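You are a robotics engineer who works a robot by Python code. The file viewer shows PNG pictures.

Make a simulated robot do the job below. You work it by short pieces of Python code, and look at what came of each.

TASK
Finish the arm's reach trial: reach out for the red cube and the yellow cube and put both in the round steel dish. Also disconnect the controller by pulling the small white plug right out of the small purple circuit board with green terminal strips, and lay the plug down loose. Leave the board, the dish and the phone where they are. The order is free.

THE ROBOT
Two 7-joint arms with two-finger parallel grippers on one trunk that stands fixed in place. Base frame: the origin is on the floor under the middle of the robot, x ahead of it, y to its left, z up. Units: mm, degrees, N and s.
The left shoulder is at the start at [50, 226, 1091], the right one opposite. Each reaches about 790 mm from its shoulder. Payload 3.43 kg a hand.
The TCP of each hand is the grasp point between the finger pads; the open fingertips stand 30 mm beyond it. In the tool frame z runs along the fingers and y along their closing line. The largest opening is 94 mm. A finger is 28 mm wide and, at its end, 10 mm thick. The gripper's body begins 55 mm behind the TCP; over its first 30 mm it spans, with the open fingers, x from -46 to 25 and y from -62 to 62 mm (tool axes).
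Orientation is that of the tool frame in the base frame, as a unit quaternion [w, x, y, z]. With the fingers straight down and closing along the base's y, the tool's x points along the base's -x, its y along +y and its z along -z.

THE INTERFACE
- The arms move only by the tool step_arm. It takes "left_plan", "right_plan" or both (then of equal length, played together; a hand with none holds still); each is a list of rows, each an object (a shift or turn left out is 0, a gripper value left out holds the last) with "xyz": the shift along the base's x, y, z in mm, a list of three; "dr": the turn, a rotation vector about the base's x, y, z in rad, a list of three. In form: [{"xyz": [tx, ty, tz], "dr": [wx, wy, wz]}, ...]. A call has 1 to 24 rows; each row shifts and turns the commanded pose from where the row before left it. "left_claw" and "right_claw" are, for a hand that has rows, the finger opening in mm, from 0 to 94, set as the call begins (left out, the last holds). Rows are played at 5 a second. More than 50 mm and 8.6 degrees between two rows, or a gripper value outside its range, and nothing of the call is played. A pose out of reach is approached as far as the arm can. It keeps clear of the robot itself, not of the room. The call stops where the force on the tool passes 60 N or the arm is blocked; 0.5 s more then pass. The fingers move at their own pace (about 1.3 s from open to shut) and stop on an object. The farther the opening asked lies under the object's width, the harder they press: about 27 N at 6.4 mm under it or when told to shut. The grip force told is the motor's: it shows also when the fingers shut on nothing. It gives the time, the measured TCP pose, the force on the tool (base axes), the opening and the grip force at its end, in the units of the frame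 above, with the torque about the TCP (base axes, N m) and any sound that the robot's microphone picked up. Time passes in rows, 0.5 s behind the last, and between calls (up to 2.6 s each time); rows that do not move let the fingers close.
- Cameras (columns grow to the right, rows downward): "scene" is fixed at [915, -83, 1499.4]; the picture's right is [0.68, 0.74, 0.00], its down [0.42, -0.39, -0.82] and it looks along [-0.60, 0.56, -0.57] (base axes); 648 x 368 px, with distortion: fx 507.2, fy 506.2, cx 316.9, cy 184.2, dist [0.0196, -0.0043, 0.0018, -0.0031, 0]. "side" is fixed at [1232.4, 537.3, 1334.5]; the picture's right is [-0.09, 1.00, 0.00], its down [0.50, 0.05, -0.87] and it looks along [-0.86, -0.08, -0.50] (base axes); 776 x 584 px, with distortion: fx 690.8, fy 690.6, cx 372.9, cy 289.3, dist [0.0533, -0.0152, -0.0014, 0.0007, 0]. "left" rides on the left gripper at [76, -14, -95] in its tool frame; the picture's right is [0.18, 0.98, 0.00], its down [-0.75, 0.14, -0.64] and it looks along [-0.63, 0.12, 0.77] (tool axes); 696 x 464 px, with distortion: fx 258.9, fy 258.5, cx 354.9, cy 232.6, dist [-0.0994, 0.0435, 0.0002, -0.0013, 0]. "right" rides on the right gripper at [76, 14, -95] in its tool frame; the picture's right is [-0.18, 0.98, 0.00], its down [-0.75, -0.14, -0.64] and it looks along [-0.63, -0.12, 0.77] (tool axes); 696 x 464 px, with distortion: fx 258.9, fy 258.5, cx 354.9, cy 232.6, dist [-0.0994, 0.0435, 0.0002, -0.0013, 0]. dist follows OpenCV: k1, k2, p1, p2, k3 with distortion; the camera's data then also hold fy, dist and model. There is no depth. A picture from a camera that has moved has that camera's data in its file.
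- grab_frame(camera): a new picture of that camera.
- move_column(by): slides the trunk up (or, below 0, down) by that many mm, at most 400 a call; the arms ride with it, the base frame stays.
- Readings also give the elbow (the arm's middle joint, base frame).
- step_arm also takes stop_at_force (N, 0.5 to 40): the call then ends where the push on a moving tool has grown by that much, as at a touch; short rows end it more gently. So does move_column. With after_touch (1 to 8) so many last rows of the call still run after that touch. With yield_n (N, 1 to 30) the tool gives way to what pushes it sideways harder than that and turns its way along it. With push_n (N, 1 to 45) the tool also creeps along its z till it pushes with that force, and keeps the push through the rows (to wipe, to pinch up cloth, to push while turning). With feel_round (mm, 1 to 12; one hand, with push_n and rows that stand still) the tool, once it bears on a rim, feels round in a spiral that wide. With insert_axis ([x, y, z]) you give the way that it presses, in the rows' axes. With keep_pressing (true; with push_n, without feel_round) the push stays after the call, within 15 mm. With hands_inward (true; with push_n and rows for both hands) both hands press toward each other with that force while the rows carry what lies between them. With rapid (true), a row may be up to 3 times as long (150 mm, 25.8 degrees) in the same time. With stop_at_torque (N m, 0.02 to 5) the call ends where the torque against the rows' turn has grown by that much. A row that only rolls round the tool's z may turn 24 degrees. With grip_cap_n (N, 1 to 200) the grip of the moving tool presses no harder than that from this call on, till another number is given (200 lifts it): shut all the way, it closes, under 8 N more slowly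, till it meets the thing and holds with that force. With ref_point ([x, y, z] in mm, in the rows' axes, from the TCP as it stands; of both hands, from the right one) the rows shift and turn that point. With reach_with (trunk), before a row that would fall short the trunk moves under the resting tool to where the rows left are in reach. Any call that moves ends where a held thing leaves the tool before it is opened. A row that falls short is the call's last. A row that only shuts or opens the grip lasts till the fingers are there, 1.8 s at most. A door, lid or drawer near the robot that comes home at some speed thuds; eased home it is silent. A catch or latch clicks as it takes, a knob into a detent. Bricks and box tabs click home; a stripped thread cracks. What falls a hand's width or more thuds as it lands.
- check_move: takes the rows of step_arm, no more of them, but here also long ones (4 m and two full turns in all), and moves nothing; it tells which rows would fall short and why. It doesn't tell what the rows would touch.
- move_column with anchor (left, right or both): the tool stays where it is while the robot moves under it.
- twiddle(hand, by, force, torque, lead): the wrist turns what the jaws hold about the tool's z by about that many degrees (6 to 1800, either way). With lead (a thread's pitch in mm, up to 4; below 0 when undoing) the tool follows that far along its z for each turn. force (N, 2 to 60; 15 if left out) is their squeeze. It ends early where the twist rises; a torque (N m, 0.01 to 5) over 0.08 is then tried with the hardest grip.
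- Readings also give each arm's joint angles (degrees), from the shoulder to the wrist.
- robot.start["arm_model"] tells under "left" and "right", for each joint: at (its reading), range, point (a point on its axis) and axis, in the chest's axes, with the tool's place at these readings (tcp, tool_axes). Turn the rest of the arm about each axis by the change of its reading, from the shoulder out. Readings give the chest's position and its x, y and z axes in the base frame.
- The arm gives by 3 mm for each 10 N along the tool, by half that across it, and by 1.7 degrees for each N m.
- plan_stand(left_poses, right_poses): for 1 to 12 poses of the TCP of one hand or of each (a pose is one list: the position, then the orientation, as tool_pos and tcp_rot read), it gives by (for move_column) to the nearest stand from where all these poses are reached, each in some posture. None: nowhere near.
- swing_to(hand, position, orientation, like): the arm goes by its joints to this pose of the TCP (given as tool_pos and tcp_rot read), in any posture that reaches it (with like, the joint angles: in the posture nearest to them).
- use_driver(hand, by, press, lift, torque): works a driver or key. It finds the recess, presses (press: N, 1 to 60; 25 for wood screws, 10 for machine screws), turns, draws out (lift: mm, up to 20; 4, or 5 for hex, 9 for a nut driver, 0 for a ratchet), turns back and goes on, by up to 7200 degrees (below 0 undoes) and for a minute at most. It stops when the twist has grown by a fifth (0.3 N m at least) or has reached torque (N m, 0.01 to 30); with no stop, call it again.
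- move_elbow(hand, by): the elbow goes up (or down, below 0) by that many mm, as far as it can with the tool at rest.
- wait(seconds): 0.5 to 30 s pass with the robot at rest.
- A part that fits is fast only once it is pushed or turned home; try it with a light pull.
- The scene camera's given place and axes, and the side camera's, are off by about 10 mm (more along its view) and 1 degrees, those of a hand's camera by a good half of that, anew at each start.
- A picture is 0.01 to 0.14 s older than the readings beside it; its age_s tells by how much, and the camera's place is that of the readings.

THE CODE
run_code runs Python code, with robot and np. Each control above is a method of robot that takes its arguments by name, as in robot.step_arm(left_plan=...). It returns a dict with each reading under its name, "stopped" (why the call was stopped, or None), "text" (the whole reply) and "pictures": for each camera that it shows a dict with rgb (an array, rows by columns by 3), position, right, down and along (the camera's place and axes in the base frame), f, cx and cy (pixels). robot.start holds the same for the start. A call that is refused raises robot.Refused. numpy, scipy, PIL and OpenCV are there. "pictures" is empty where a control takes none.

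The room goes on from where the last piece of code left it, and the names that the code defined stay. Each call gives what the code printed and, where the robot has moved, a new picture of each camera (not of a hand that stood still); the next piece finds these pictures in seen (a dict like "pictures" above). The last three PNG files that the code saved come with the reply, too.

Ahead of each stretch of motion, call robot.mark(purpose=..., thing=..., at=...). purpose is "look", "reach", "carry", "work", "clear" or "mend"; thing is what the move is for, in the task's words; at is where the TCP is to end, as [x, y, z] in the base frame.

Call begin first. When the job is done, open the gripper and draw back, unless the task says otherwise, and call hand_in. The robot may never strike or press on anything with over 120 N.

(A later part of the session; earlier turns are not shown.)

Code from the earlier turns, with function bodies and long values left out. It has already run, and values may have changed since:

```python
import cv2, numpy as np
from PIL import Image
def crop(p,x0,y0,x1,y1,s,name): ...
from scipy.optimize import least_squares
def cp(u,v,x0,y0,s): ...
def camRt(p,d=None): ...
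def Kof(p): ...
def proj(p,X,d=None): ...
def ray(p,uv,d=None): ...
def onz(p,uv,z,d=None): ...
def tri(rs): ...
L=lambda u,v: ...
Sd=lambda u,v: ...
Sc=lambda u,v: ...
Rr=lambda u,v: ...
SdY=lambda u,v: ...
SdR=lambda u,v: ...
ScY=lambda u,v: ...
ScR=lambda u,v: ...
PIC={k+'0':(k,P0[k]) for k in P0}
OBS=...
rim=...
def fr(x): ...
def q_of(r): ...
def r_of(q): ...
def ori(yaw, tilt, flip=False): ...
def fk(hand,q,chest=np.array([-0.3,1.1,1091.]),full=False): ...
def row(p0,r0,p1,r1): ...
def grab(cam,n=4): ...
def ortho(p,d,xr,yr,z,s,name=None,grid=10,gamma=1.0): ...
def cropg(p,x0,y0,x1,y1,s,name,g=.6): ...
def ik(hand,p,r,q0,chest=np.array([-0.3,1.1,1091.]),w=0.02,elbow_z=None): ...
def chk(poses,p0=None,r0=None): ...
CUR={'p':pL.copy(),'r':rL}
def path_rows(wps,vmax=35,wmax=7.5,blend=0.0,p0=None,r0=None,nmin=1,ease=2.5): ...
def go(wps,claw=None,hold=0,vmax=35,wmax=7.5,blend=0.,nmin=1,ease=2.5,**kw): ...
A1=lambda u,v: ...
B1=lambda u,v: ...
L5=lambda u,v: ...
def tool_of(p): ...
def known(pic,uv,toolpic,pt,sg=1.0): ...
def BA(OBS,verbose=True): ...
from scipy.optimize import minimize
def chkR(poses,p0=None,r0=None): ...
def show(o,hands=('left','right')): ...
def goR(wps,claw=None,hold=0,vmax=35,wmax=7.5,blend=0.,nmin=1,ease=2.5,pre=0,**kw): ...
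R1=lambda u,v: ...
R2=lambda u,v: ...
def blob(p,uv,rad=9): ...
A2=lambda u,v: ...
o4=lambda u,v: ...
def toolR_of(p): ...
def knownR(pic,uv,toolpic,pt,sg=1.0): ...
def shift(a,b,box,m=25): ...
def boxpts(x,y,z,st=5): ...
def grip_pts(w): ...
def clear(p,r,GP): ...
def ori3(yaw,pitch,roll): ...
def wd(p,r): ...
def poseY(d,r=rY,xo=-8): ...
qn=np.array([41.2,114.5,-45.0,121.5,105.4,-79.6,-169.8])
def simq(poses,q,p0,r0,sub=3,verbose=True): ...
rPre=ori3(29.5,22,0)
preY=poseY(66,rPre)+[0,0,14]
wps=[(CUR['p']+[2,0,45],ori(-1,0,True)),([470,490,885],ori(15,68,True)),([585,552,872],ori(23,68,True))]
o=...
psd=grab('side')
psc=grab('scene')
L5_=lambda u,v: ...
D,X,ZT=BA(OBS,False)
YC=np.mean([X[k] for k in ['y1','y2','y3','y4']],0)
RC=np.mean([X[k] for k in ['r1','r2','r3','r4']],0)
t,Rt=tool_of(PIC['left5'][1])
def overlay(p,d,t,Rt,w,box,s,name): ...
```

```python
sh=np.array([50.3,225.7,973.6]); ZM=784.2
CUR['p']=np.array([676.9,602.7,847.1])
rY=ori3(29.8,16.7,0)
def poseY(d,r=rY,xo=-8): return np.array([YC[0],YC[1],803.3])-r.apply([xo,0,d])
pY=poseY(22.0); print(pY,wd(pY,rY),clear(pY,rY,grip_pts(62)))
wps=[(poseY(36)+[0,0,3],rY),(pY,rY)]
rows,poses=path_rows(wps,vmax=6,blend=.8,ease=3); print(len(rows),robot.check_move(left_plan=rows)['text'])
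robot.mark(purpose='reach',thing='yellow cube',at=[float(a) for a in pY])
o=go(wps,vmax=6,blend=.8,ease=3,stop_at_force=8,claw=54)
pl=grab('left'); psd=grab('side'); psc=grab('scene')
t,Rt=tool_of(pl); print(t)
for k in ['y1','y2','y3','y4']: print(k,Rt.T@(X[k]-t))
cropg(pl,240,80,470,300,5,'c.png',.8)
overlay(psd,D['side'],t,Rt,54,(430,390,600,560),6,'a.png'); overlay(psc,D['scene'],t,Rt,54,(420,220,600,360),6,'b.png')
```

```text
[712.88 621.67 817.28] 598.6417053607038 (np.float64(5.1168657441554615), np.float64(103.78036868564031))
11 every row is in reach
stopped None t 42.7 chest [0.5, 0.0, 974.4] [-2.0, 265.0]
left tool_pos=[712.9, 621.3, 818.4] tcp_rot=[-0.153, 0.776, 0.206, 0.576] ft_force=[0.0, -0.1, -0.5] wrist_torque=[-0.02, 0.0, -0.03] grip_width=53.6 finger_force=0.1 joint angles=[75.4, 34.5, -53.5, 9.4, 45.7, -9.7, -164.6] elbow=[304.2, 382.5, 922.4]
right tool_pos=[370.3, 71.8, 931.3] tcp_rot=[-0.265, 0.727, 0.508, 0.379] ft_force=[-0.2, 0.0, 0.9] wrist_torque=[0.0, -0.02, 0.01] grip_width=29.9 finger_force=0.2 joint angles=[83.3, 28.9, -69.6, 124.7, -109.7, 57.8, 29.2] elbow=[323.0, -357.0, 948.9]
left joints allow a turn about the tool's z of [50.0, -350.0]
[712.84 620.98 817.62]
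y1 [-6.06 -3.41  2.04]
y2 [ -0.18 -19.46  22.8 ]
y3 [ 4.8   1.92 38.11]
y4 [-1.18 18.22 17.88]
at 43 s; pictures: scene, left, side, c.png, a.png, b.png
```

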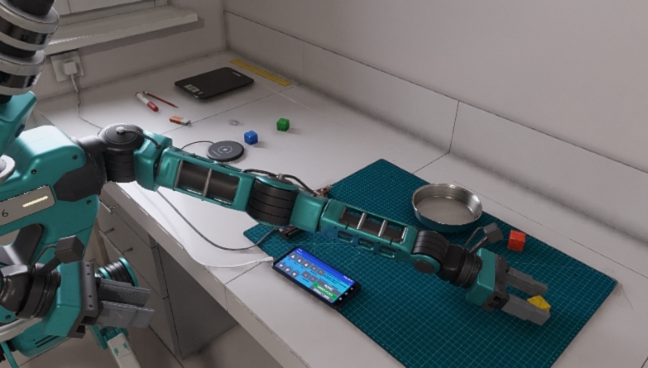

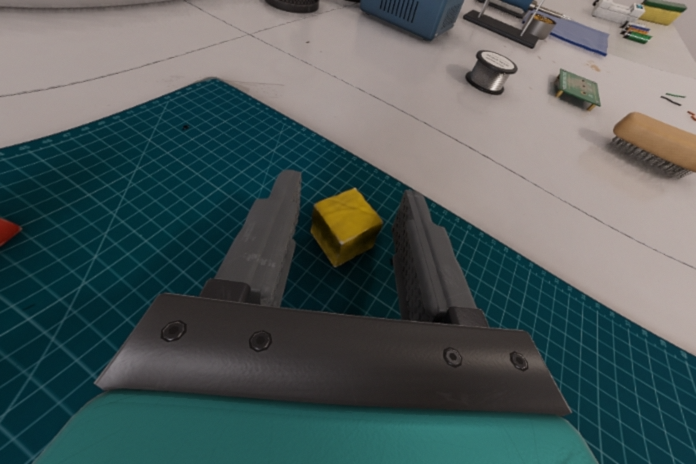

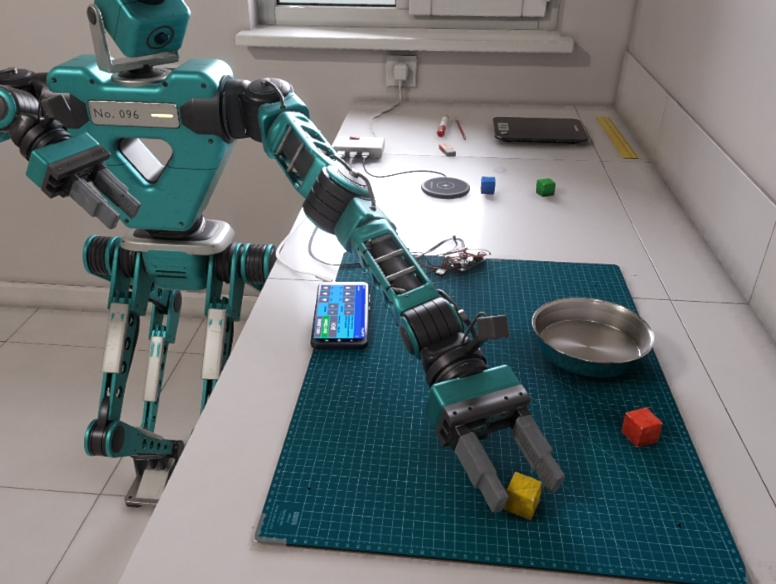

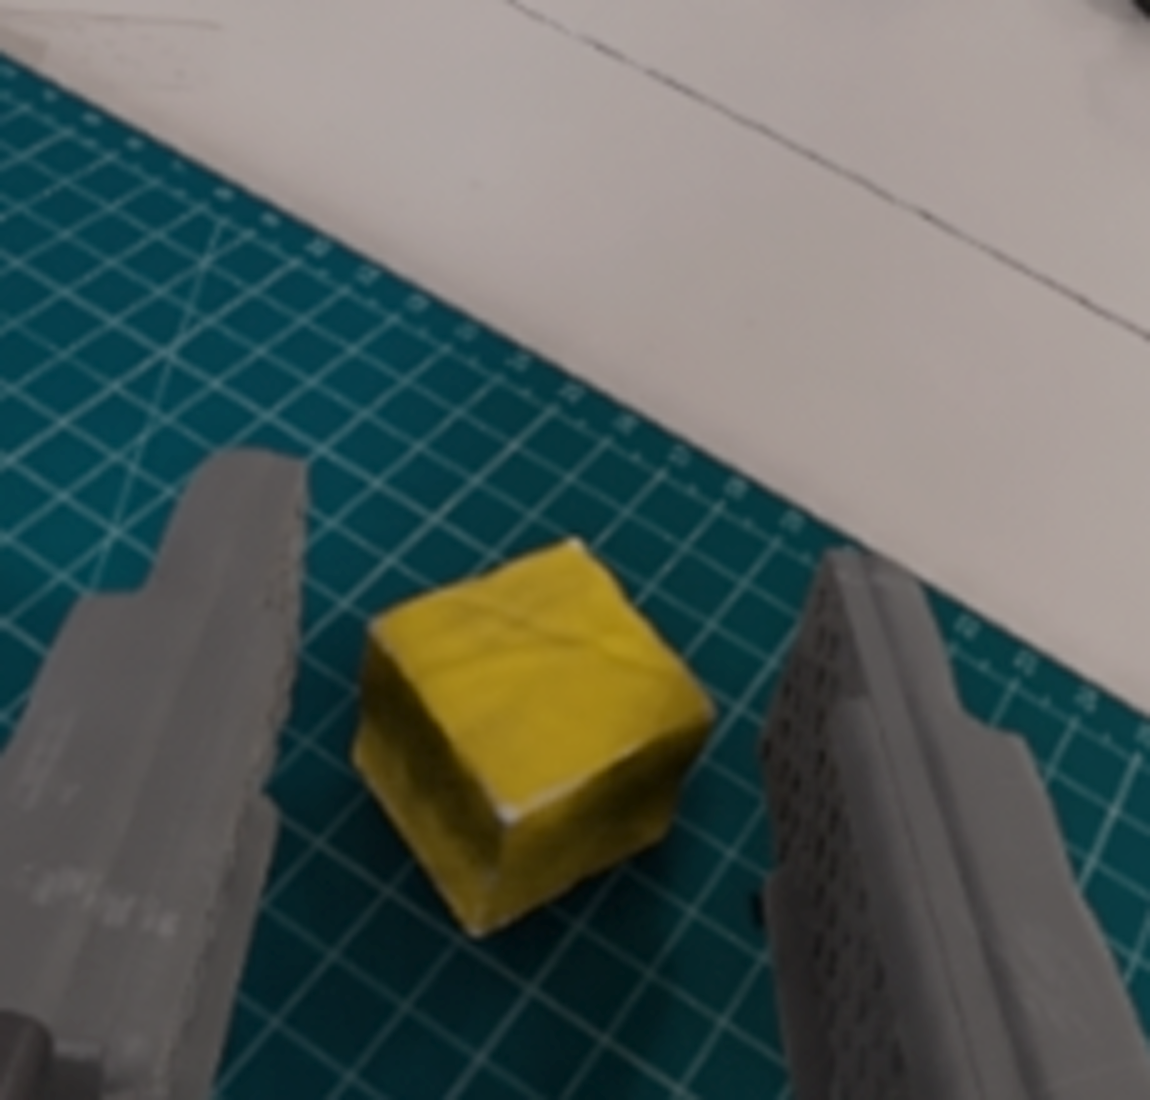

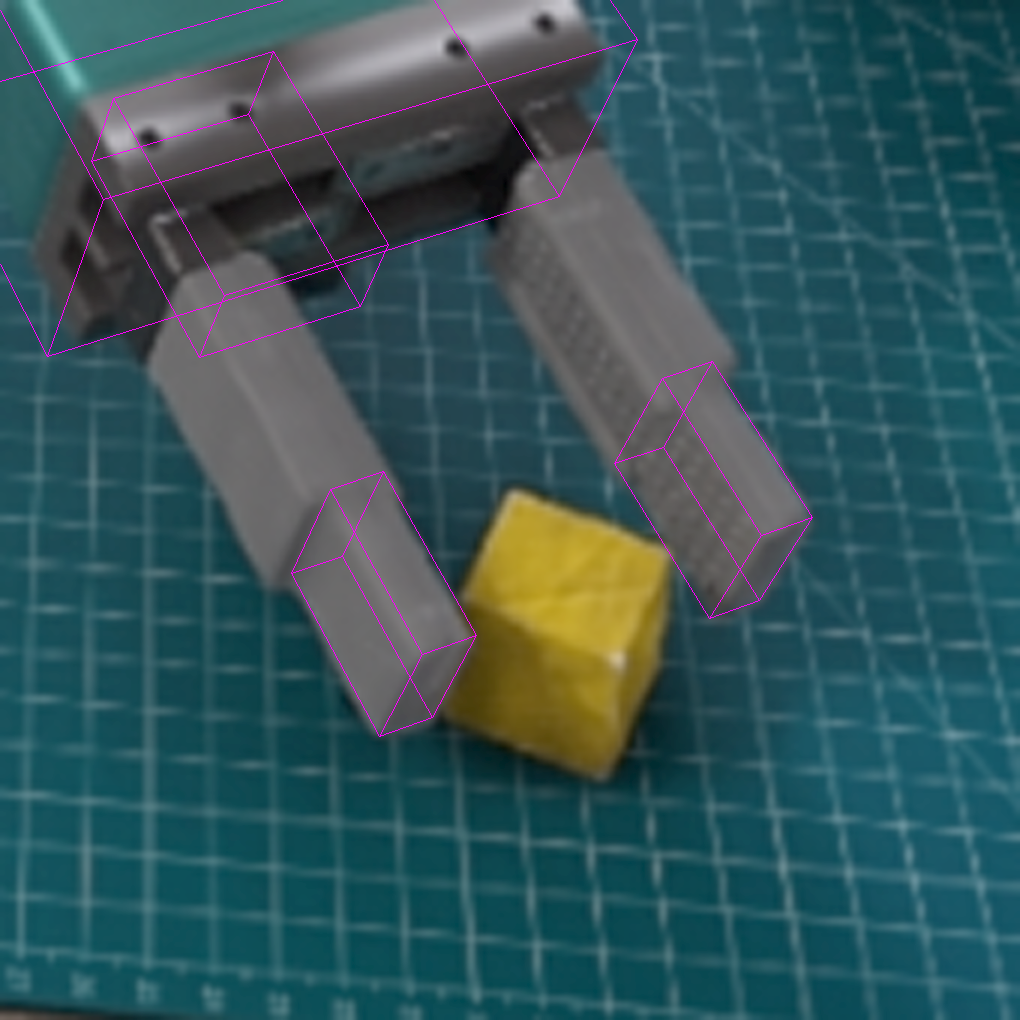

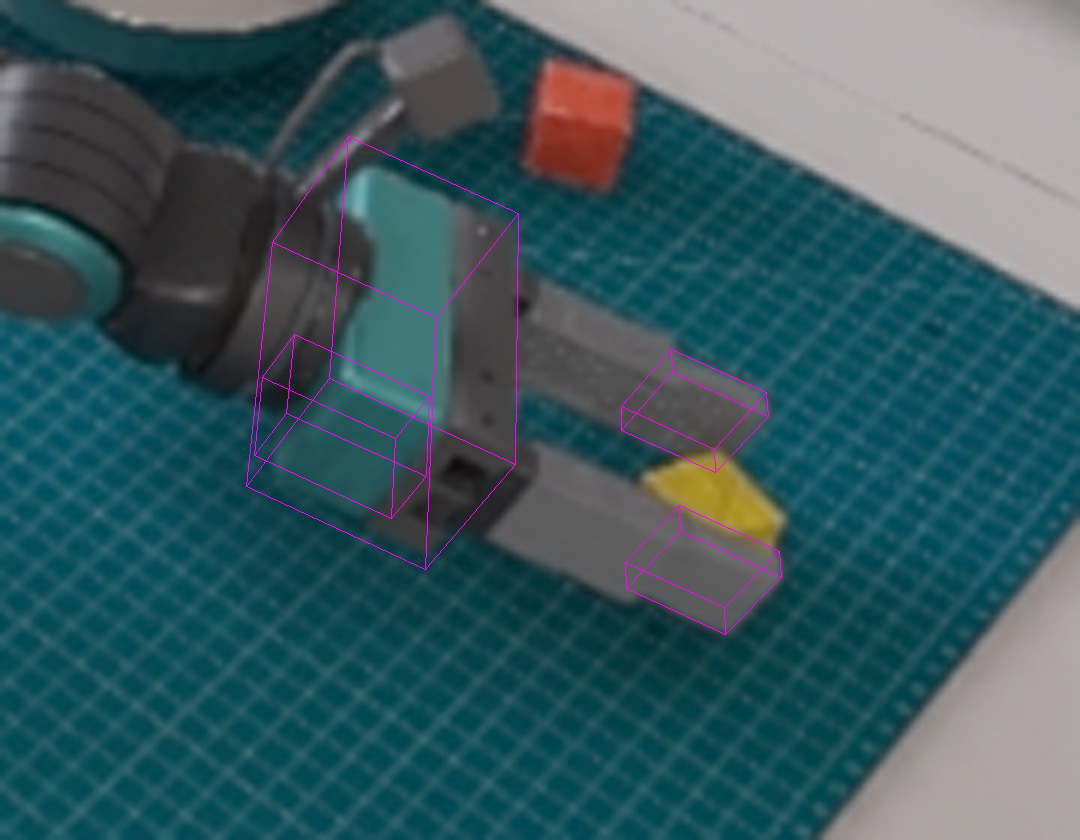

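```python
o=robot.step_arm(left_plan=[{'xyz':[0,0,0]}],left_claw=0,grip_cap_n=12); show(o,('left',))
pl=grab('left',2); cropg(pl,240,80,470,300,4,'c.png',.8)
s=least_squares(fr,[450,730,825,70]); DISH=s.x; print('dish',DISH)
t,Rt=tool_of(pl)
CY=np.array([Rt.T@(X[k]-[0,0,h]-t) for k in ['y1','y2','y3','y4'] for h in (0,27)])
azD=np.degrees(np.arctan2(DISH[1]-sh[1],DISH[0]-sh[0])); uD=np.array([np.cos(np.radians(azD)),np.sin(np.radians(azD)),0]); print(azD)
def placepose(C,r,off,zl):
    W=r.apply(C); c=W.mean(0); p=np.r_[DISH[:2],0]+off*uD-c; p[2]=zl-W[:,2].min(); return p
for pit in [38,42,46,50]:
    for yaw in [45,51,58]:
        r=ori3(yaw,pit,0); p=placepose(CY,r,28,788)
        print(pit,yaw,p,np.round(wd(p,r)),np.round(clear(p,r,grip_pts(52)[grip_pts(52)[:,2]<-54]),1))
```

```text
stopped None t 44.0 chest [0.5, 0.1, 974.4] [-3.0, 264.0]
left tool_pos=[713.0, 621.4, 818.1] tcp_rot=[-0.154, 0.774, 0.203, 0.579] ft_force=[0.3, -0.5, 0.4] wrist_torque=[-0.03, 0.01, 0.02] grip_width=38.4 finger_force=10.0 joint angles=[75.4, 34.3, -53.7, 9.1, 45.2, -9.1, -164.1] elbow=[308.5, 386.0, 921.5]
left_mean force [0.1, 0.03, 0.02]
right_mean force [-0.07, -0.13, -0.05]
left joints allow a turn about the tool's z of [10.0, -350.0]
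dish [459.78 735.78 825.95  75.53]
51.24299407057812
38 45 [469.41 749.36 832.22] 523.0 [46.2  4.5]
38 51 [470.32 748.58 832.22] 522.0 [46.2  4.5]
38 58 [471.47 747.8  832.22] 523.0 [46.2  4.5]
42 45 [470.66 750.61 833.78] 533.0 [52.9 11.1]
42 51 [471.43 749.95 833.78] 531.0 [52.9 11.1]
42 58 [472.4  749.29 833.78] 533.0 [52.9 11.1]
46 45 [471.94 751.88 835.12] 543.0 [59.2 17.5]
46 51 [472.56 751.35 835.12] 542.0 [59.2 17.5]
46 58 [473.36 750.82 835.12] 544.0 [59.2 17.5]
50 45 [473.24 753.19 836.22] 555.0 [65.4 23.6]
50 51 [473.73 752.79 836.22] 554.0 [65.4 23.6]
50 58 [474.34 752.39 836.22] 555.0 [65.4 23.6]
at 44 s; pictures: scene, left, side, c.png
```

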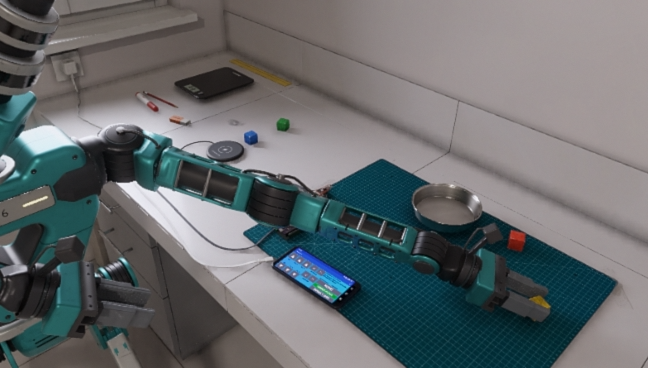

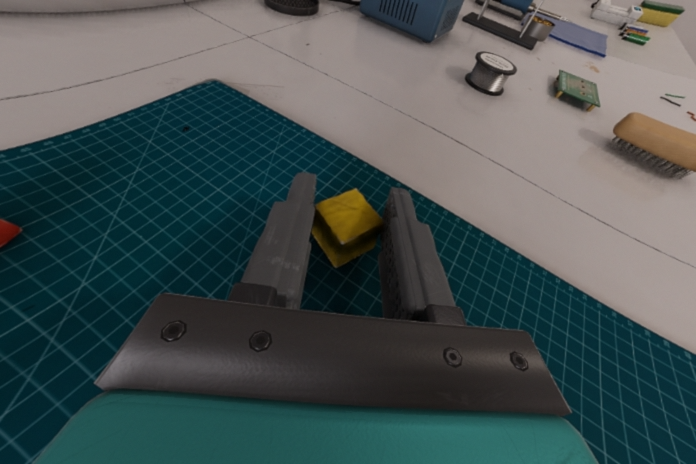

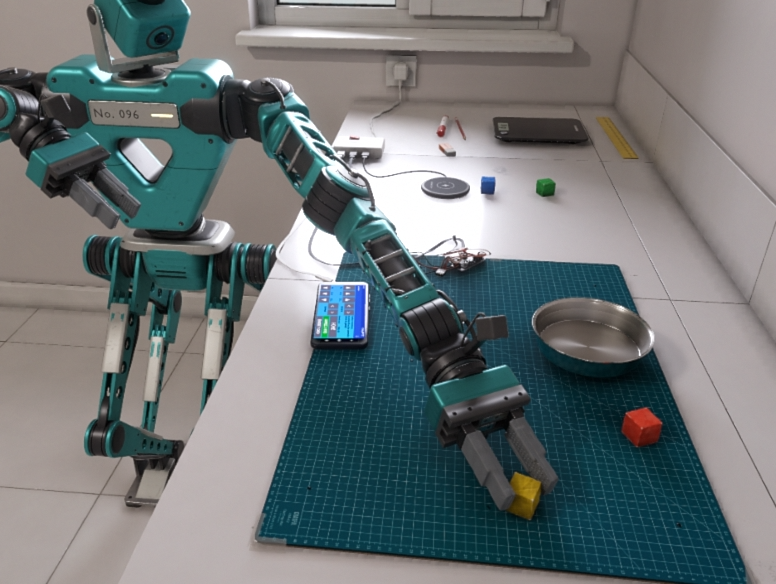

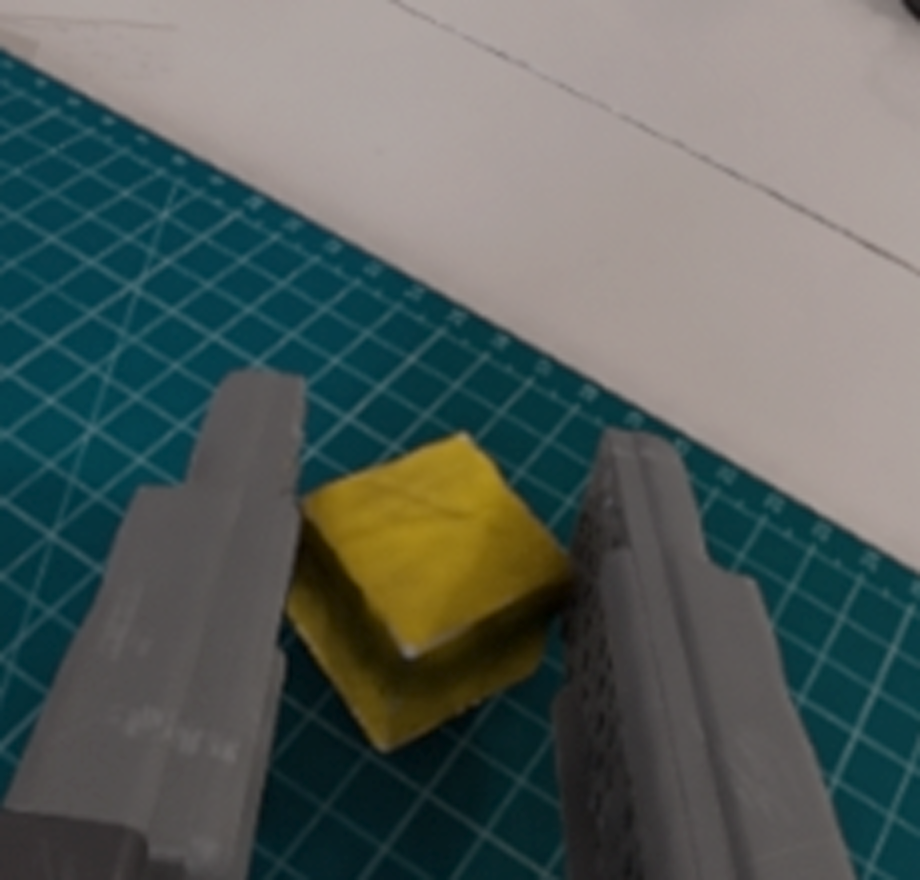

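```python
rD=ori3(48,42,0); pD=placepose(CY,rD,27,788)
hov=pD+[0,0,42]
wps=[(CUR['p']+[-25,-8,48],ori3(31,20,0)),(pD+[45,-20,66],ori3(46,40,0)),(hov,rD)]
rows,poses=path_rows(wps,vmax=28,blend=.7,ease=3.5); t2=robot.check_move(left_plan=rows)['text']; print(len(rows),t2)
out=simq(poses,np.array(o['left_joint angles']),CUR['p'],CUR['r'])
GPY=np.vstack([grip_pts(38),CY]); cl=np.array([clear(p,r,GPY) for p,r in poses]); print(cl.T.round())
if t2=='every row is in reach' and cl[:,1].min()>15 and min(a[2][2] for a in out)>905:
    robot.mark(purpose='carry',thing='yellow cube',at=[float(a) for a in pD])
    o=go(wps,vmax=28,blend=.7,ease=3.5)
    PIC['left6']=('left',grab('left'))
```

```text
15 every row is in reach
[709. 621. 824.] [  72.   39.  -53.   21.   30.  -15. -148.] 0.0 [287. 405. 910.]
[703. 619. 836.] [  70.   43.  -52.   31.   27.  -22. -143.] 0.0 [271. 423. 906.]
[691. 618. 853.] [  69.   48.  -51.   40.   27.  -28. -141.] 0.0 [256. 440. 908.]
[675. 624. 866.] [  69.   52.  -51.   46.   29.  -34. -141.] 0.0 [241. 454. 912.]
[654. 636. 872.] [  68.   55.  -50.   50.   32.  -39. -142.] 0.0 [226. 467. 916.]
[633. 650. 876.] [  68.   59.  -50.   54.   35.  -43. -143.] 0.0 [212. 477. 920.]
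[612. 665. 880.] [  67.   62.  -49.   56.   38.  -46. -143.] 0.0 [199. 486. 925.]
[591. 679. 885.] [  67.   65.  -49.   57.   41.  -50. -145.] 0.0 [187. 494. 930.]
[570. 693. 889.] [  68.   67.  -48.   58.   44.  -53. -146.] 0.0 [176. 500. 935.]
[549. 707. 893.] [  68.   70.  -48.   59.   46.  -56. -148.] 0.0 [166. 505. 941.]
[528. 721. 896.] [  68.   72.  -47.   58.   48.  -59. -149.] 0.0 [157. 509. 945.]
[507. 733. 893.] [  67.   74.  -47.   59.   50.  -60. -150.] 0.0 [144. 514. 948.]
[489. 741. 885.] [  64.   77.  -47.   61.   53.  -59. -149.] 0.0 [128. 519. 951.]
[476. 747. 879.] [  63.   80.  -48.   62.   55.  -58. -148.] 0.0 [117. 522. 953.]
[470. 749. 876.] [  62.   81.  -48.   62.   56.  -58. -148.] 0.0 [112. 523. 955.]
[[  6.  19.  35.  46.  51.  54.  56.  59.  62.  65.  67.  64.  56.  49.  46.]
 [102. 101. 102.  97.  83.  69.  63.  57.  41.  30.  28.  22.  14.   7.   4.]]
at 44 s; pictures: scene, side
```

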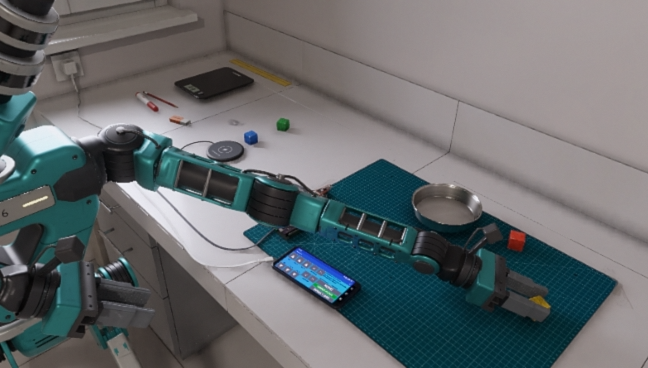

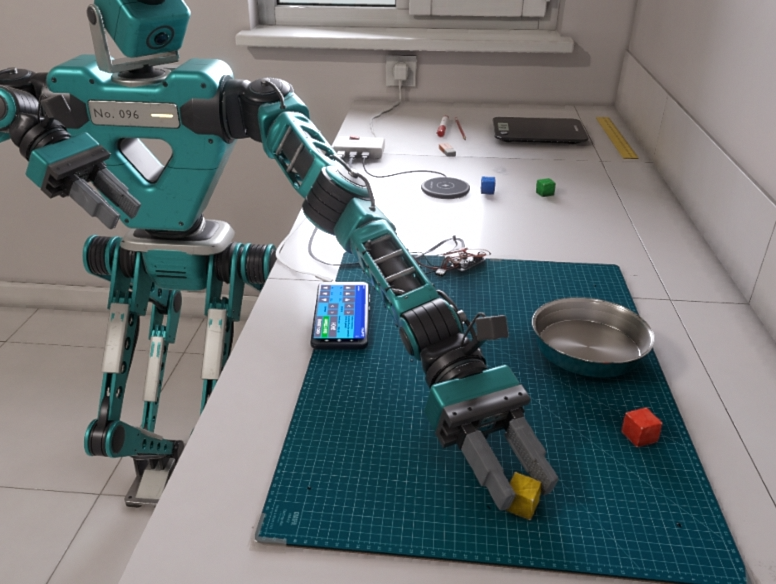

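```python
wps=[(CUR['p']+[-25,-8,48],ori3(31,20,0)),(pD+[45,-20,68],ori3(46,40,0)),(pD+[0,0,52],rD),(pD+[0,0,16],rD)]
robot.mark(purpose='carry',thing='yellow cube',at=[float(a) for a in pD])
o=go(wps,vmax=28,blend=.6,ease=3.5)
PIC['left6']=('left',grab('left')); psd=grab('side'); psc=grab('scene')
t,Rt=tool_of(PIC['left6'][1]); print(t,(CY@Rt.T+t)[:,2].min())
cropg(psd,490,200,690,390,5,'a.png',.7); cropg(psc,370,130,510,250,7,'b.png',.7)
```

```text
stopped None t 47.6 chest [0.3, 0.3, 975.5] [-3.0, 264.0]
left tool_pos=[470.9, 750.1, 850.5] tcp_rot=[-0.165, 0.834, 0.372, 0.372] ft_force=[0.1, 0.7, 0.4] wrist_torque=[-0.02, 0.03, -0.02] grip_width=38.4 finger_force=10.3 joint angles=[60.8, 81.6, -53.6, 62.7, 57.5, -52.9, -144.9] elbow=[111.2, 525.4, 957.4]
right tool_pos=[370.4, 71.8, 931.4] tcp_rot=[-0.265, 0.727, 0.508, 0.379] ft_force=[0.1, -0.4, 0.1] wrist_torque=[-0.02, 0.0, -0.01] grip_width=29.9 finger_force=0.0 joint angles=[83.3, 28.9, -69.6, 124.8, -109.7, 57.7, 29.2] elbow=[323.0, -357.0, 948.9]
left joints allow a turn about the tool's z of [20.0, -320.0]
[472.38 750.19 850.91] 805.1895829404111
at 48 s; pictures: scene, left, side, a.png, b.png
```

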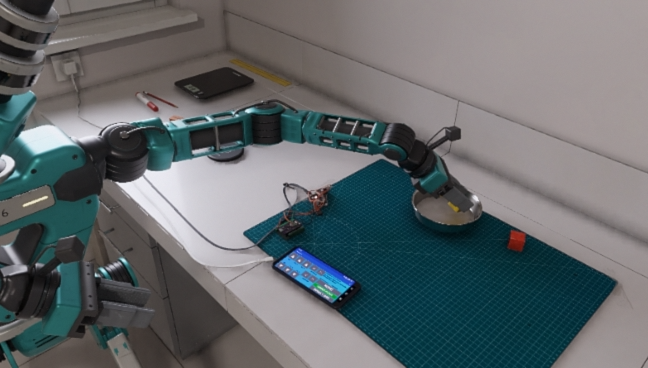

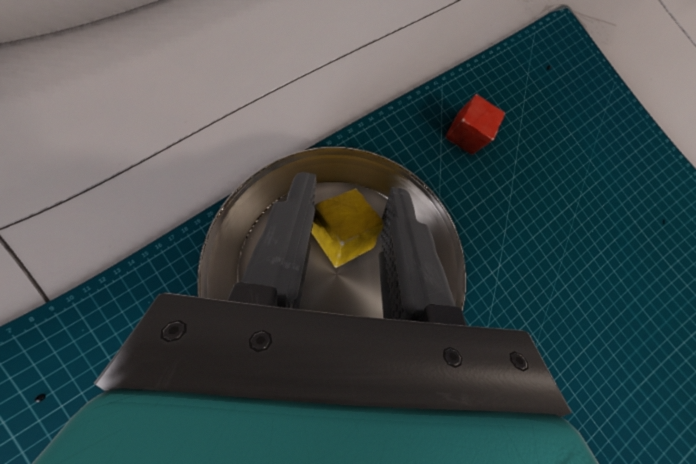

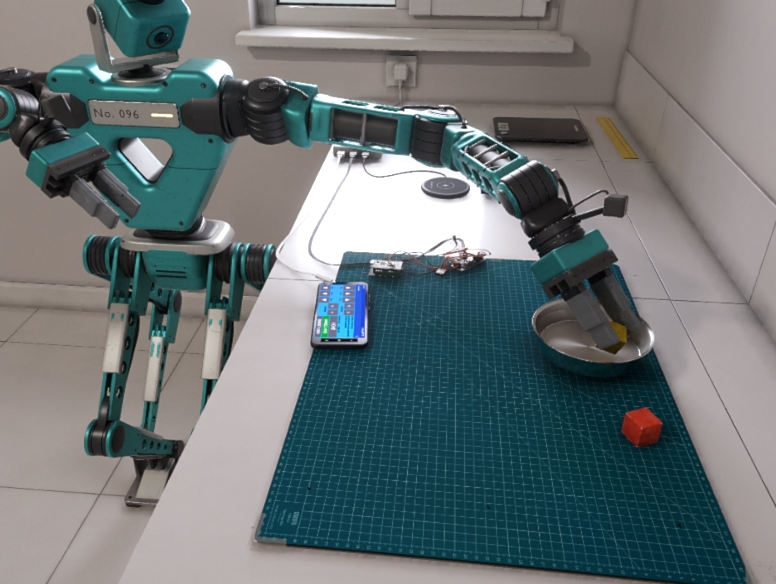

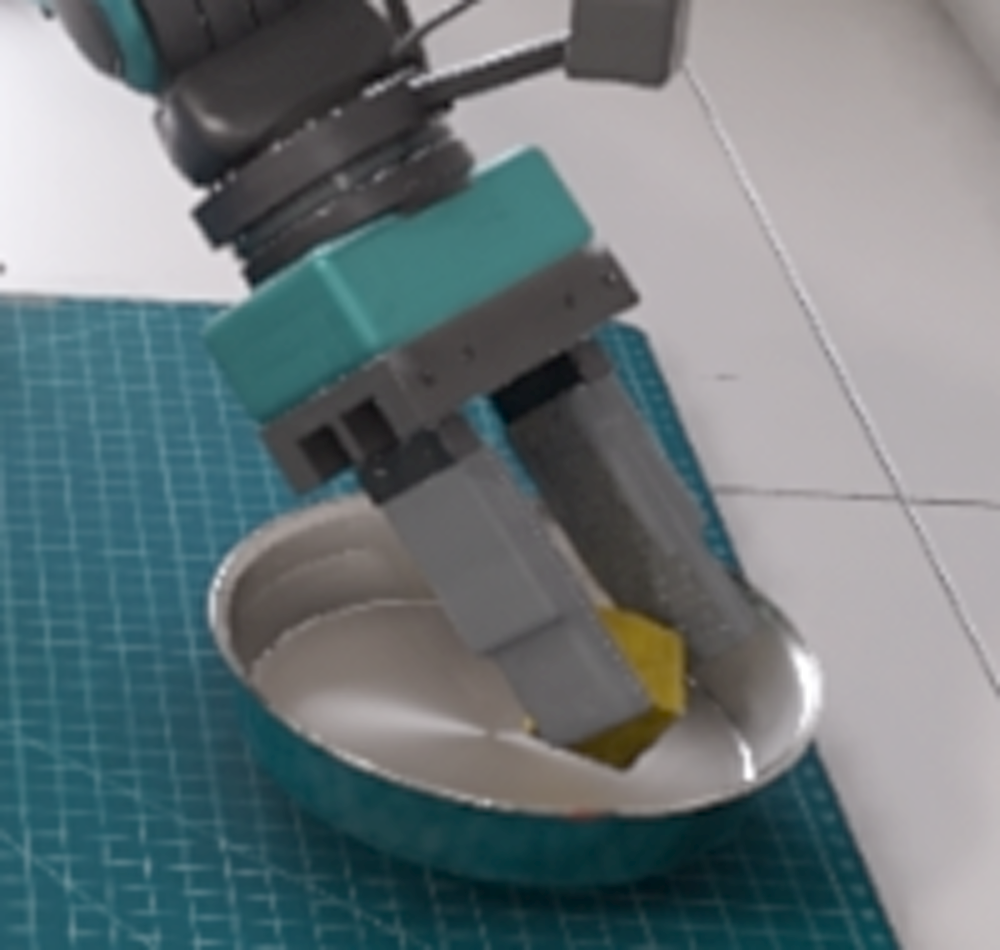

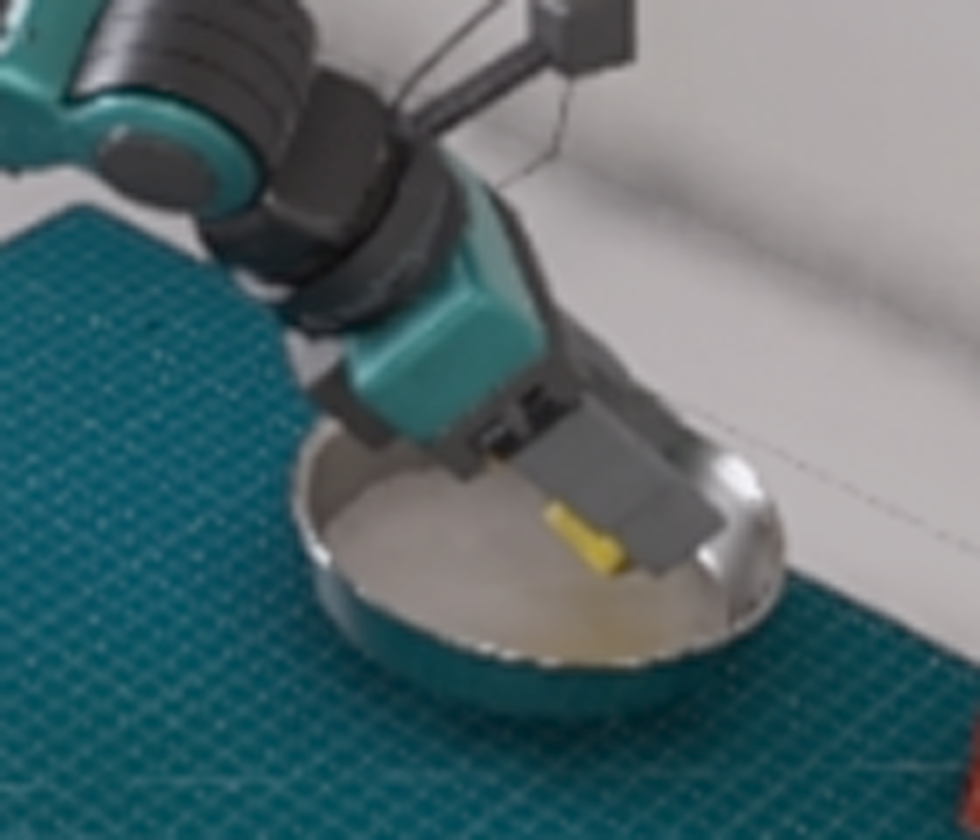

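```python
p6=PIC['left6'][1]
rim['left6']=[np.array(a,float) for a in [(198,290),(205,238),(232,194),(275,163),(330,148),(380,154),(425,183),(456,228),(466,280)]]
s=least_squares(fr,[450,730,825,70]); print('dish',s.x,np.std(s.fun)); DISH=s.x
im=cv2.resize(p6['rgb'][80:170,430:520],None,fx=8,fy=8,interpolation=cv2.INTER_CUBIC)
for k in ['r1','r2','r3','r4','r1b','r4b']:
    uv=(proj(p6,X[k],D['left'])[0]-[430,80]+.5)*8; cv2.circle(im,tuple(uv.astype(int)),4,(0,255,0),1)
Image.fromarray(im).save('a.png')
sh=np.array([50.3,225.8,975.])
GP0=grip_pts(2)
for pit in [18,22,26,30]:
    for yaw in [44,50,55,60]:
        r=ori3(yaw,pit,0); u=np.array([np.cos(np.radians(yaw)),np.sin(np.radians(yaw)),0])
        p=np.r_[RC[:2],811]+3*u-r.apply([-14,0,30])
        print('press',pit,yaw,round(wd(p,r),1),np.round(clear(p,r,GP0),1))
GP=grip_pts(46)
for c in [(610,730),(605,720),(615,715),(610,700),(620,690)]:
    for yaw in [22.5,33,44,55]:
        ss=''
        for pit in [22,28,34,40]:
            r=ori3(yaw,pit,0); p=np.array([*c,797.7])-r.apply([-6,0,19])
            ss+=f'  | {pit}: {wd(p,r):.0f} {np.round(clear(p,r,GP))}'
        print(c,yaw,ss)
```

```text
dish [459.99 735.75 826.05  75.59] 1.0348665782984747
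press 18 44 586.7 [22.9 -7. ]
press 18 50 588.2 [22.9  0.8]
press 18 55 591.7 [22.9  0.8]
press 18 60 597.1 [22.9  0.8]
press 22 44 591.0 [26.8 -4.3]
press 22 50 592.5 [26.8  3.4]
press 22 55 595.8 [26.8  6.6]
press 22 60 601.0 [26.8  6.6]
press 26 44 596.7 [26.8 -0.9]
press 26 50 598.1 [26.8  6. ]
press 26 55 601.2 [26.8 12.3]
press 26 60 606.2 [26.8 12.3]
press 30 44 603.7 [26.8  3.5]
press 30 50 605.0 [26.8  9.7]
press 30 55 608.0 [26.8 16.6]
press 30 60 612.7 [26.8 17.9]
(610, 730) 22.5   | 22: 584 [  2. -21.]  | 28: 590 [  1. -16.]  | 34: 598 [  1. -10.]  | 40: 609 [ 0. -6.]
(610, 730) 33   | 22: 573 [  2. -16.]  | 28: 579 [  1. -10.]  | 34: 589 [ 1. -3.]  | 40: 601 [ 0. -0.]
(610, 730) 44   | 22: 570 [  2. -13.]  | 28: 576 [  1. -10.]  | 34: 586 [ 1. -3.]  | 40: 598 [0. 5.]
(610, 730) 55   | 22: 576 [ 2. -1.]  | 28: 582 [ 1. -1.]  | 34: 592 [ 1. -1.]  | 40: 603 [0. 5.]
(605, 720) 22.5   | 22: 573 [  2. -16.]  | 28: 579 [  1. -15.]  | 34: 588 [  1. -10.]  | 40: 599 [ 0. -7.]
(605, 720) 33   | 22: 562 [  2. -16.]  | 28: 569 [  1. -10.]  | 34: 578 [ 1. -3.]  | 40: 590 [0. 2.]
(605, 720) 44   | 22: 559 [  2. -13.]  | 28: 566 [  1. -10.]  | 34: 576 [ 1. -3.]  | 40: 588 [0. 5.]
(605, 720) 55   | 22: 566 [ 2. -0.]  | 28: 572 [ 1. -0.]  | 34: 582 [1. 0.]  | 40: 593 [0. 5.]
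(615, 715) 22.5   | 22: 576 [  2. -15.]  | 28: 582 [ 1. -9.]  | 34: 591 [ 1. -4.]  | 40: 602 [ 0. -0.]
(615, 715) 33   | 22: 566 [  2. -13.]  | 28: 572 [ 1. -8.]  | 34: 582 [ 1. -3.]  | 40: 594 [0. 5.]
(615, 715) 44   | 22: 564 [ 2. -4.]  | 28: 571 [ 1. -3.]  | 34: 580 [ 1. -1.]  | 40: 592 [0. 5.]
(615, 715) 55   | 22: 571 [ 2. 10.]  | 28: 577 [ 1. 10.]  | 34: 586 [ 1. 10.]  | 40: 598 [ 0. 11.]
(610, 700) 22.5   | 22: 562 [  2. -15.]  | 28: 568 [ 1. -9.]  | 34: 577 [ 1. -3.]  | 40: 588 [0. 3.]
(610, 700) 33   | 22: 552 [  2. -11.]  | 28: 559 [ 1. -8.]  | 34: 568 [ 1. -3.]  | 40: 580 [0. 5.]
(610, 700) 44   | 22: 551 [2. 2.]  | 28: 557 [1. 2.]  | 34: 567 [1. 2.]  | 40: 579 [0. 5.]
(610, 700) 55   | 22: 558 [ 2. 16.]  | 28: 565 [ 1. 16.]  | 34: 574 [ 1. 16.]  | 40: 585 [ 0. 16.]
(620, 690) 22.5   | 22: 562 [  2. -10.]  | 28: 568 [ 1. -5.]  | 34: 577 [1. 0.]  | 40: 588 [0. 6.]
(620, 690) 33   | 22: 553 [ 2. -2.]  | 28: 559 [ 1. -1.]  | 34: 569 [1. 4.]  | 40: 581 [0. 9.]
(620, 690) 44   | 22: 552 [ 2. 16.]  | 28: 559 [ 1. 16.]  | 34: 568 [ 1. 16.]  | 40: 581 [ 0. 17.]
(620, 690) 55   | 22: 561 [ 2. 30.]  | 28: 567 [ 1. 30.]  | 34: 576 [ 1. 30.]  | 40: 587 [ 0. 30.]
at 48 s; pictures: a.png
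```

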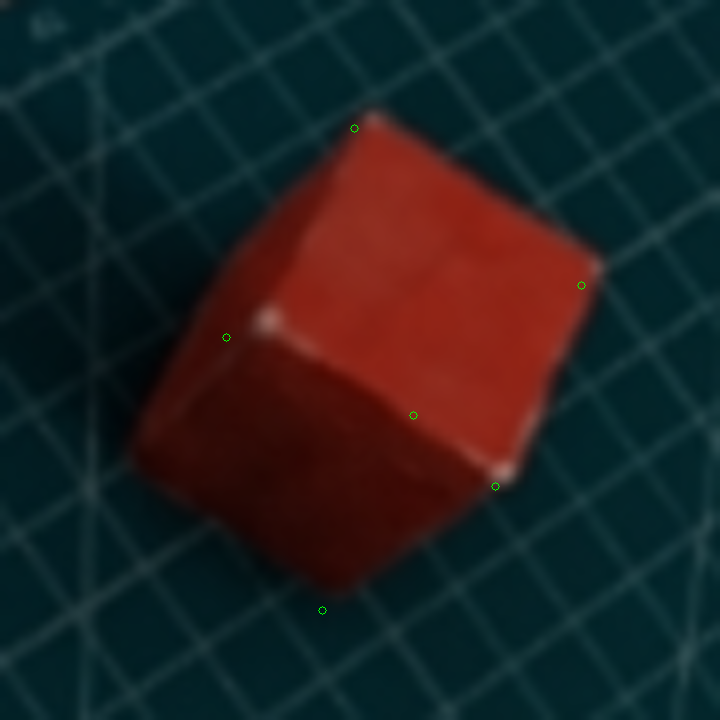

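```python
L6=lambda u,v:('left6',cp(u,v,430,80,8))
for n,uv in {'r2':(267,320),'r3':(372,115),'r4':(603,265),'r1':(505,472),'r1b':(340,597)}.items(): OBS[n].append(L6(*uv))
OBS['ms3'].append(('left6',np.array([548.5,67.]))); OBS['ms1'].append(('left6',np.array([41.,398.])))
D,X,ZT=BA(OBS,False); RC=np.mean([X[k] for k in ['r1','r2','r3','r4']],0); print(RC,ZT,[X[k] for k in ['r1','r2','r3','r4']])
s=least_squares(fr,[450,730,825,70]); DISH=s.x; print(DISH)
def grip_pts(w):
    P=[boxpts((-25,25),(-49,49),(-104,-55)),boxpts((-46,-25),(-16,16),(-98,-56))]
    for s_ in (1,-1):
        P+=[boxpts((-14,14),(s_*w/2,s_*(w/2+10)),(0,30)),boxpts((-14.5,14.5),(s_*w/2,s_*(w/2+15)),(-72,3))]
    a=np.linspace(0,2*np.pi,30)
    for z_ in np.arange(-230,-109,10): P.append(np.stack([41*np.cos(a),41*np.sin(a),np.full(30,z_)],1))
    return np.vstack(P)
keys=['r1','r2','r3','r4']
for w in [60,94]:
  for xo in [-10,-13,-16]:
    GP=grip_pts(w); cc=np.r_[RC[:2],803.]; C=np.array([[X[k][0],X[k][1],803] for k in keys]); lim,cl=598,5
    def un(x): return x[:3],ori3(*x[3:])
    def loc(x,Q): p,r=un(x); return r.inv().apply(Q-p)
    def con(x):
        p,r=un(x); a,b=clear(p,r,GP); l=loc(x,C)
        return np.array([a-cl,b-cl,lim-wd(p,r),w/2-4-np.abs(l[:,1]).max(),loc(x,cc)[0]-xo,3-abs(x[5])])
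    best=None
    for dy,pt in [(0,20),(5,20),(8,16),(0,28)]:
        r_=ori3(44+dy,pt,0); x0=np.r_[cc-r_.apply([xo,-(w/2-23),26]),44+dy,pt,0.5]
        s=minimize(lambda x:loc(x,cc)[2]+.02*x[5]**2,x0,constraints=[{'type':'ineq','fun':con}],method='COBYLA',options={'maxiter':800,'rhobeg':3})
        if con(s.x).min()>-.2 and (best is None or s.fun<best.fun): best=s
    print(w,xo,best.x,'centre',loc(best.x,cc),'corners z',loc(best.x,C)[:,2],con(best.x))
for w in [56,76]:
  for pit in [18,23]:
    for yaw in [36,42,48]:
        r=ori3(yaw,pit,0); p=np.r_[RC[:2]+[0,4],811]-r.apply([-14,-w/2-5,30])
        print('press',w,pit,yaw,round(wd(p,r),1),np.round(clear(p,r,grip_pts(w)),1))
```

```text
[614.53 769.   812.01] 784.59575760872 [array([608.63, 751.61, 812.01]), array([596.55, 775.47, 812.69]), array([620.68, 786.55, 811.98]), array([632.25, 762.38, 811.37])]
[460.25 735.86 826.35  75.45]
60 -10 [606.29 746.94 825.45  46.39  28.25   3.  ] centre [-10.    -8.74  29.7 ] corners z [15.02 22.9  44.63 36.24] [ 7.89  0.   -0.    0.   -0.    0.  ]
60 -13 [607.27 748.86 826.93  46.73  26.66   3.  ] centre [-13.    -7.86  28.29] corners z [13.36 21.48 43.48 34.83] [ 9.9   0.    0.    0.83 -0.    0.  ]
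60 -16 [609.21 749.6  828.47  46.29  25.18   3.  ] centre [-16.    -8.74  26.85] corners z [11.79 19.84 42.18 33.6 ] [11.96  0.   -0.    0.    0.    0.  ]
94 -10 [617.64 735.75 823.02  41.42  27.68   3.  ] centre [-10.   -26.51  26.71] corners z [12.61 18.56 41.08 34.6 ] [ 4.87  0.   -0.    0.   -0.    0.  ]
94 -13 [618.28 736.72 824.36  38.1   26.45   3.  ] centre [-13.   -27.08  24.7 ] corners z [10.94 15.61 38.73 33.53] [ 6.61 -0.   -0.   -0.   -0.    0.  ]
94 -16 [621.34 738.66 825.44  41.25  23.63   3.  ] centre [-16.   -26.51  22.63] corners z [ 8.06 14.15 37.47 30.83] [ 8.67  0.   -0.    0.   -0.    0.  ]
press 56 18 36 584.4 [22.9  1.4]
press 56 18 42 586.4 [22.9  3.2]
press 56 18 48 591.5 [22.9  7.2]
press 56 23 36 589.9 [26.8  5.9]
press 56 23 42 592.0 [26.8 10.4]
press 56 23 48 597.0 [26.8 14.1]
press 76 18 36 583.1 [22.9  3.8]
press 76 18 42 586.6 [22.9  7.2]
press 76 18 48 593.0 [22.9 14. ]
press 76 23 36 588.7 [26.8 11.1]
press 76 23 42 592.2 [26.8 14.7]
press 76 23 48 598.5 [26.8 20.4]
at 48 s; pictures: none, as the robot has not moved
```

```python
o=go([(pD+[0,0,-2.5],rD)],vmax=5,ease=2,stop_at_force=3)
CUR['p']=np.array(o['left_tool_pos']); CUR['r']=rD
rQ=ori3(41,23,0); FT=np.array([-14,-43,30.])
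cQ=np.r_[RC[:2]+[-1,2.5],811.6]; pQ=cQ-rQ.apply(FT)
wps=[(CUR['p']+[-6,-8,55],ori3(47,38,0)),(pQ+[-60,-8,46],ori3(43,27,0)),(pQ+[0,0,11],rQ)]
rows,poses=path_rows(wps,vmax=25,blend=.6,ease=3); rows=[{'xyz':[0,0,0]}]*3+rows
t2=robot.check_move(left_plan=rows)['text']; print(len(rows),t2)
out=simq(poses,np.array(o['left_joint angles']),CUR['p'],CUR['r'],verbose=False); print([a[2].round() for a in out[-3:]],out[-1][0])
cl=np.array([clear(p,r,grip_pts(76)) for p,r in poses]); print(cl.T.round())
if t2=='every row is in reach' and cl[3:,1].min()>12:
    robot.mark(purpose='reach',thing='red cube',at=[float(a) for a in poses[-1][0]])
    o=robot.step_arm(left_plan=rows,left_claw=76); show(o,('left',)); CUR['p'],CUR['r']=poses[-1]
pl=grab('left'); psd=grab('side'); psc=grab('scene')
t,Rt=tool_of(pl); print('fingertip',t+Rt@FT)
cropg(pl,180,100,400,300,5,'c.png',.8)
overlay(psd,D['side'],t,Rt,76,(520,270,740,470),5,'a.png'); overlay(psc,D['scene'],t,Rt,76,(400,160,580,300),6,'b.png')
```

```text
stopped stopped in row 4 (left hand): the force on the tool changed by as much as was asked; the commanded pose now lies on the row's line, as far along as the tool got t 48.9 chest [0.3, 0.3, 975.5] [-3.0, 264.0]
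left tool_pos=[470.2, 749.3, 845.3] tcp_rot=[-0.165, 0.834, 0.372, 0.372] ft_force=[0.0, 1.2, -0.6] wrist_torque=[0.01, -0.05, 0.03] grip_width=38.2 finger_force=9.2 joint angles=[59.9, 81.6, -53.8, 62.8, 57.5, -52.0, -144.2] elbow=[105.7, 526.3, 955.3]
right tool_pos=[370.3, 71.8, 931.3] tcp_rot=[-0.265, 0.727, 0.508, 0.379] ft_force=[-0.4, -0.4, 0.3] wrist_torque=[0.02, 0.01, -0.04] grip_width=29.9 finger_force=0.0 joint angles=[83.3, 28.9, -69.6, 124.8, -109.7, 57.7, 29.2] elbow=[323.0, -357.0, 948.9]
left joints allow a turn about the tool's z of [30.0, -320.0]
stopped in row 4 (left hand) the force on the tool changed by as much as was asked; the commanded pose now lies on the row's line, as far along as the tool got
15 every row is in reach
[array([211., 479., 924.]), array([229., 466., 924.]), array([241., 457., 925.])] [  72.34   52.66  -53.69   28.7    37.8   -27.28 -149.53]
[[38. 54. 74. 83. 81. 78. 75. 70. 60. 49. 42. 38.]
 [-4. 12. 32. 41. 39. 36. 33. 32. 27. 24. 25. 23.]]
stopped None t 53.0 chest [0.2, 0.3, 975.5] [-3.0, 264.0]
left tool_pos=[627.7, 724.7, 848.2] tcp_rot=[-0.192, 0.78, 0.29, 0.52] ft_force=[-0.1, -0.3, -0.1] wrist_torque=[-0.01, -0.01, -0.01] grip_width=75.8 finger_force=0.2 joint angles=[71.9, 52.1, -52.0, 27.7, 37.7, -26.5, -150.9] elbow=[241.7, 455.2, 925.7]
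left joints allow a turn about the tool's z of [30.0, -360.0]
fingertip [615.12 771.96 820.93]
at 53 s; pictures: scene, left, side, c.png, a.png, b.png
```

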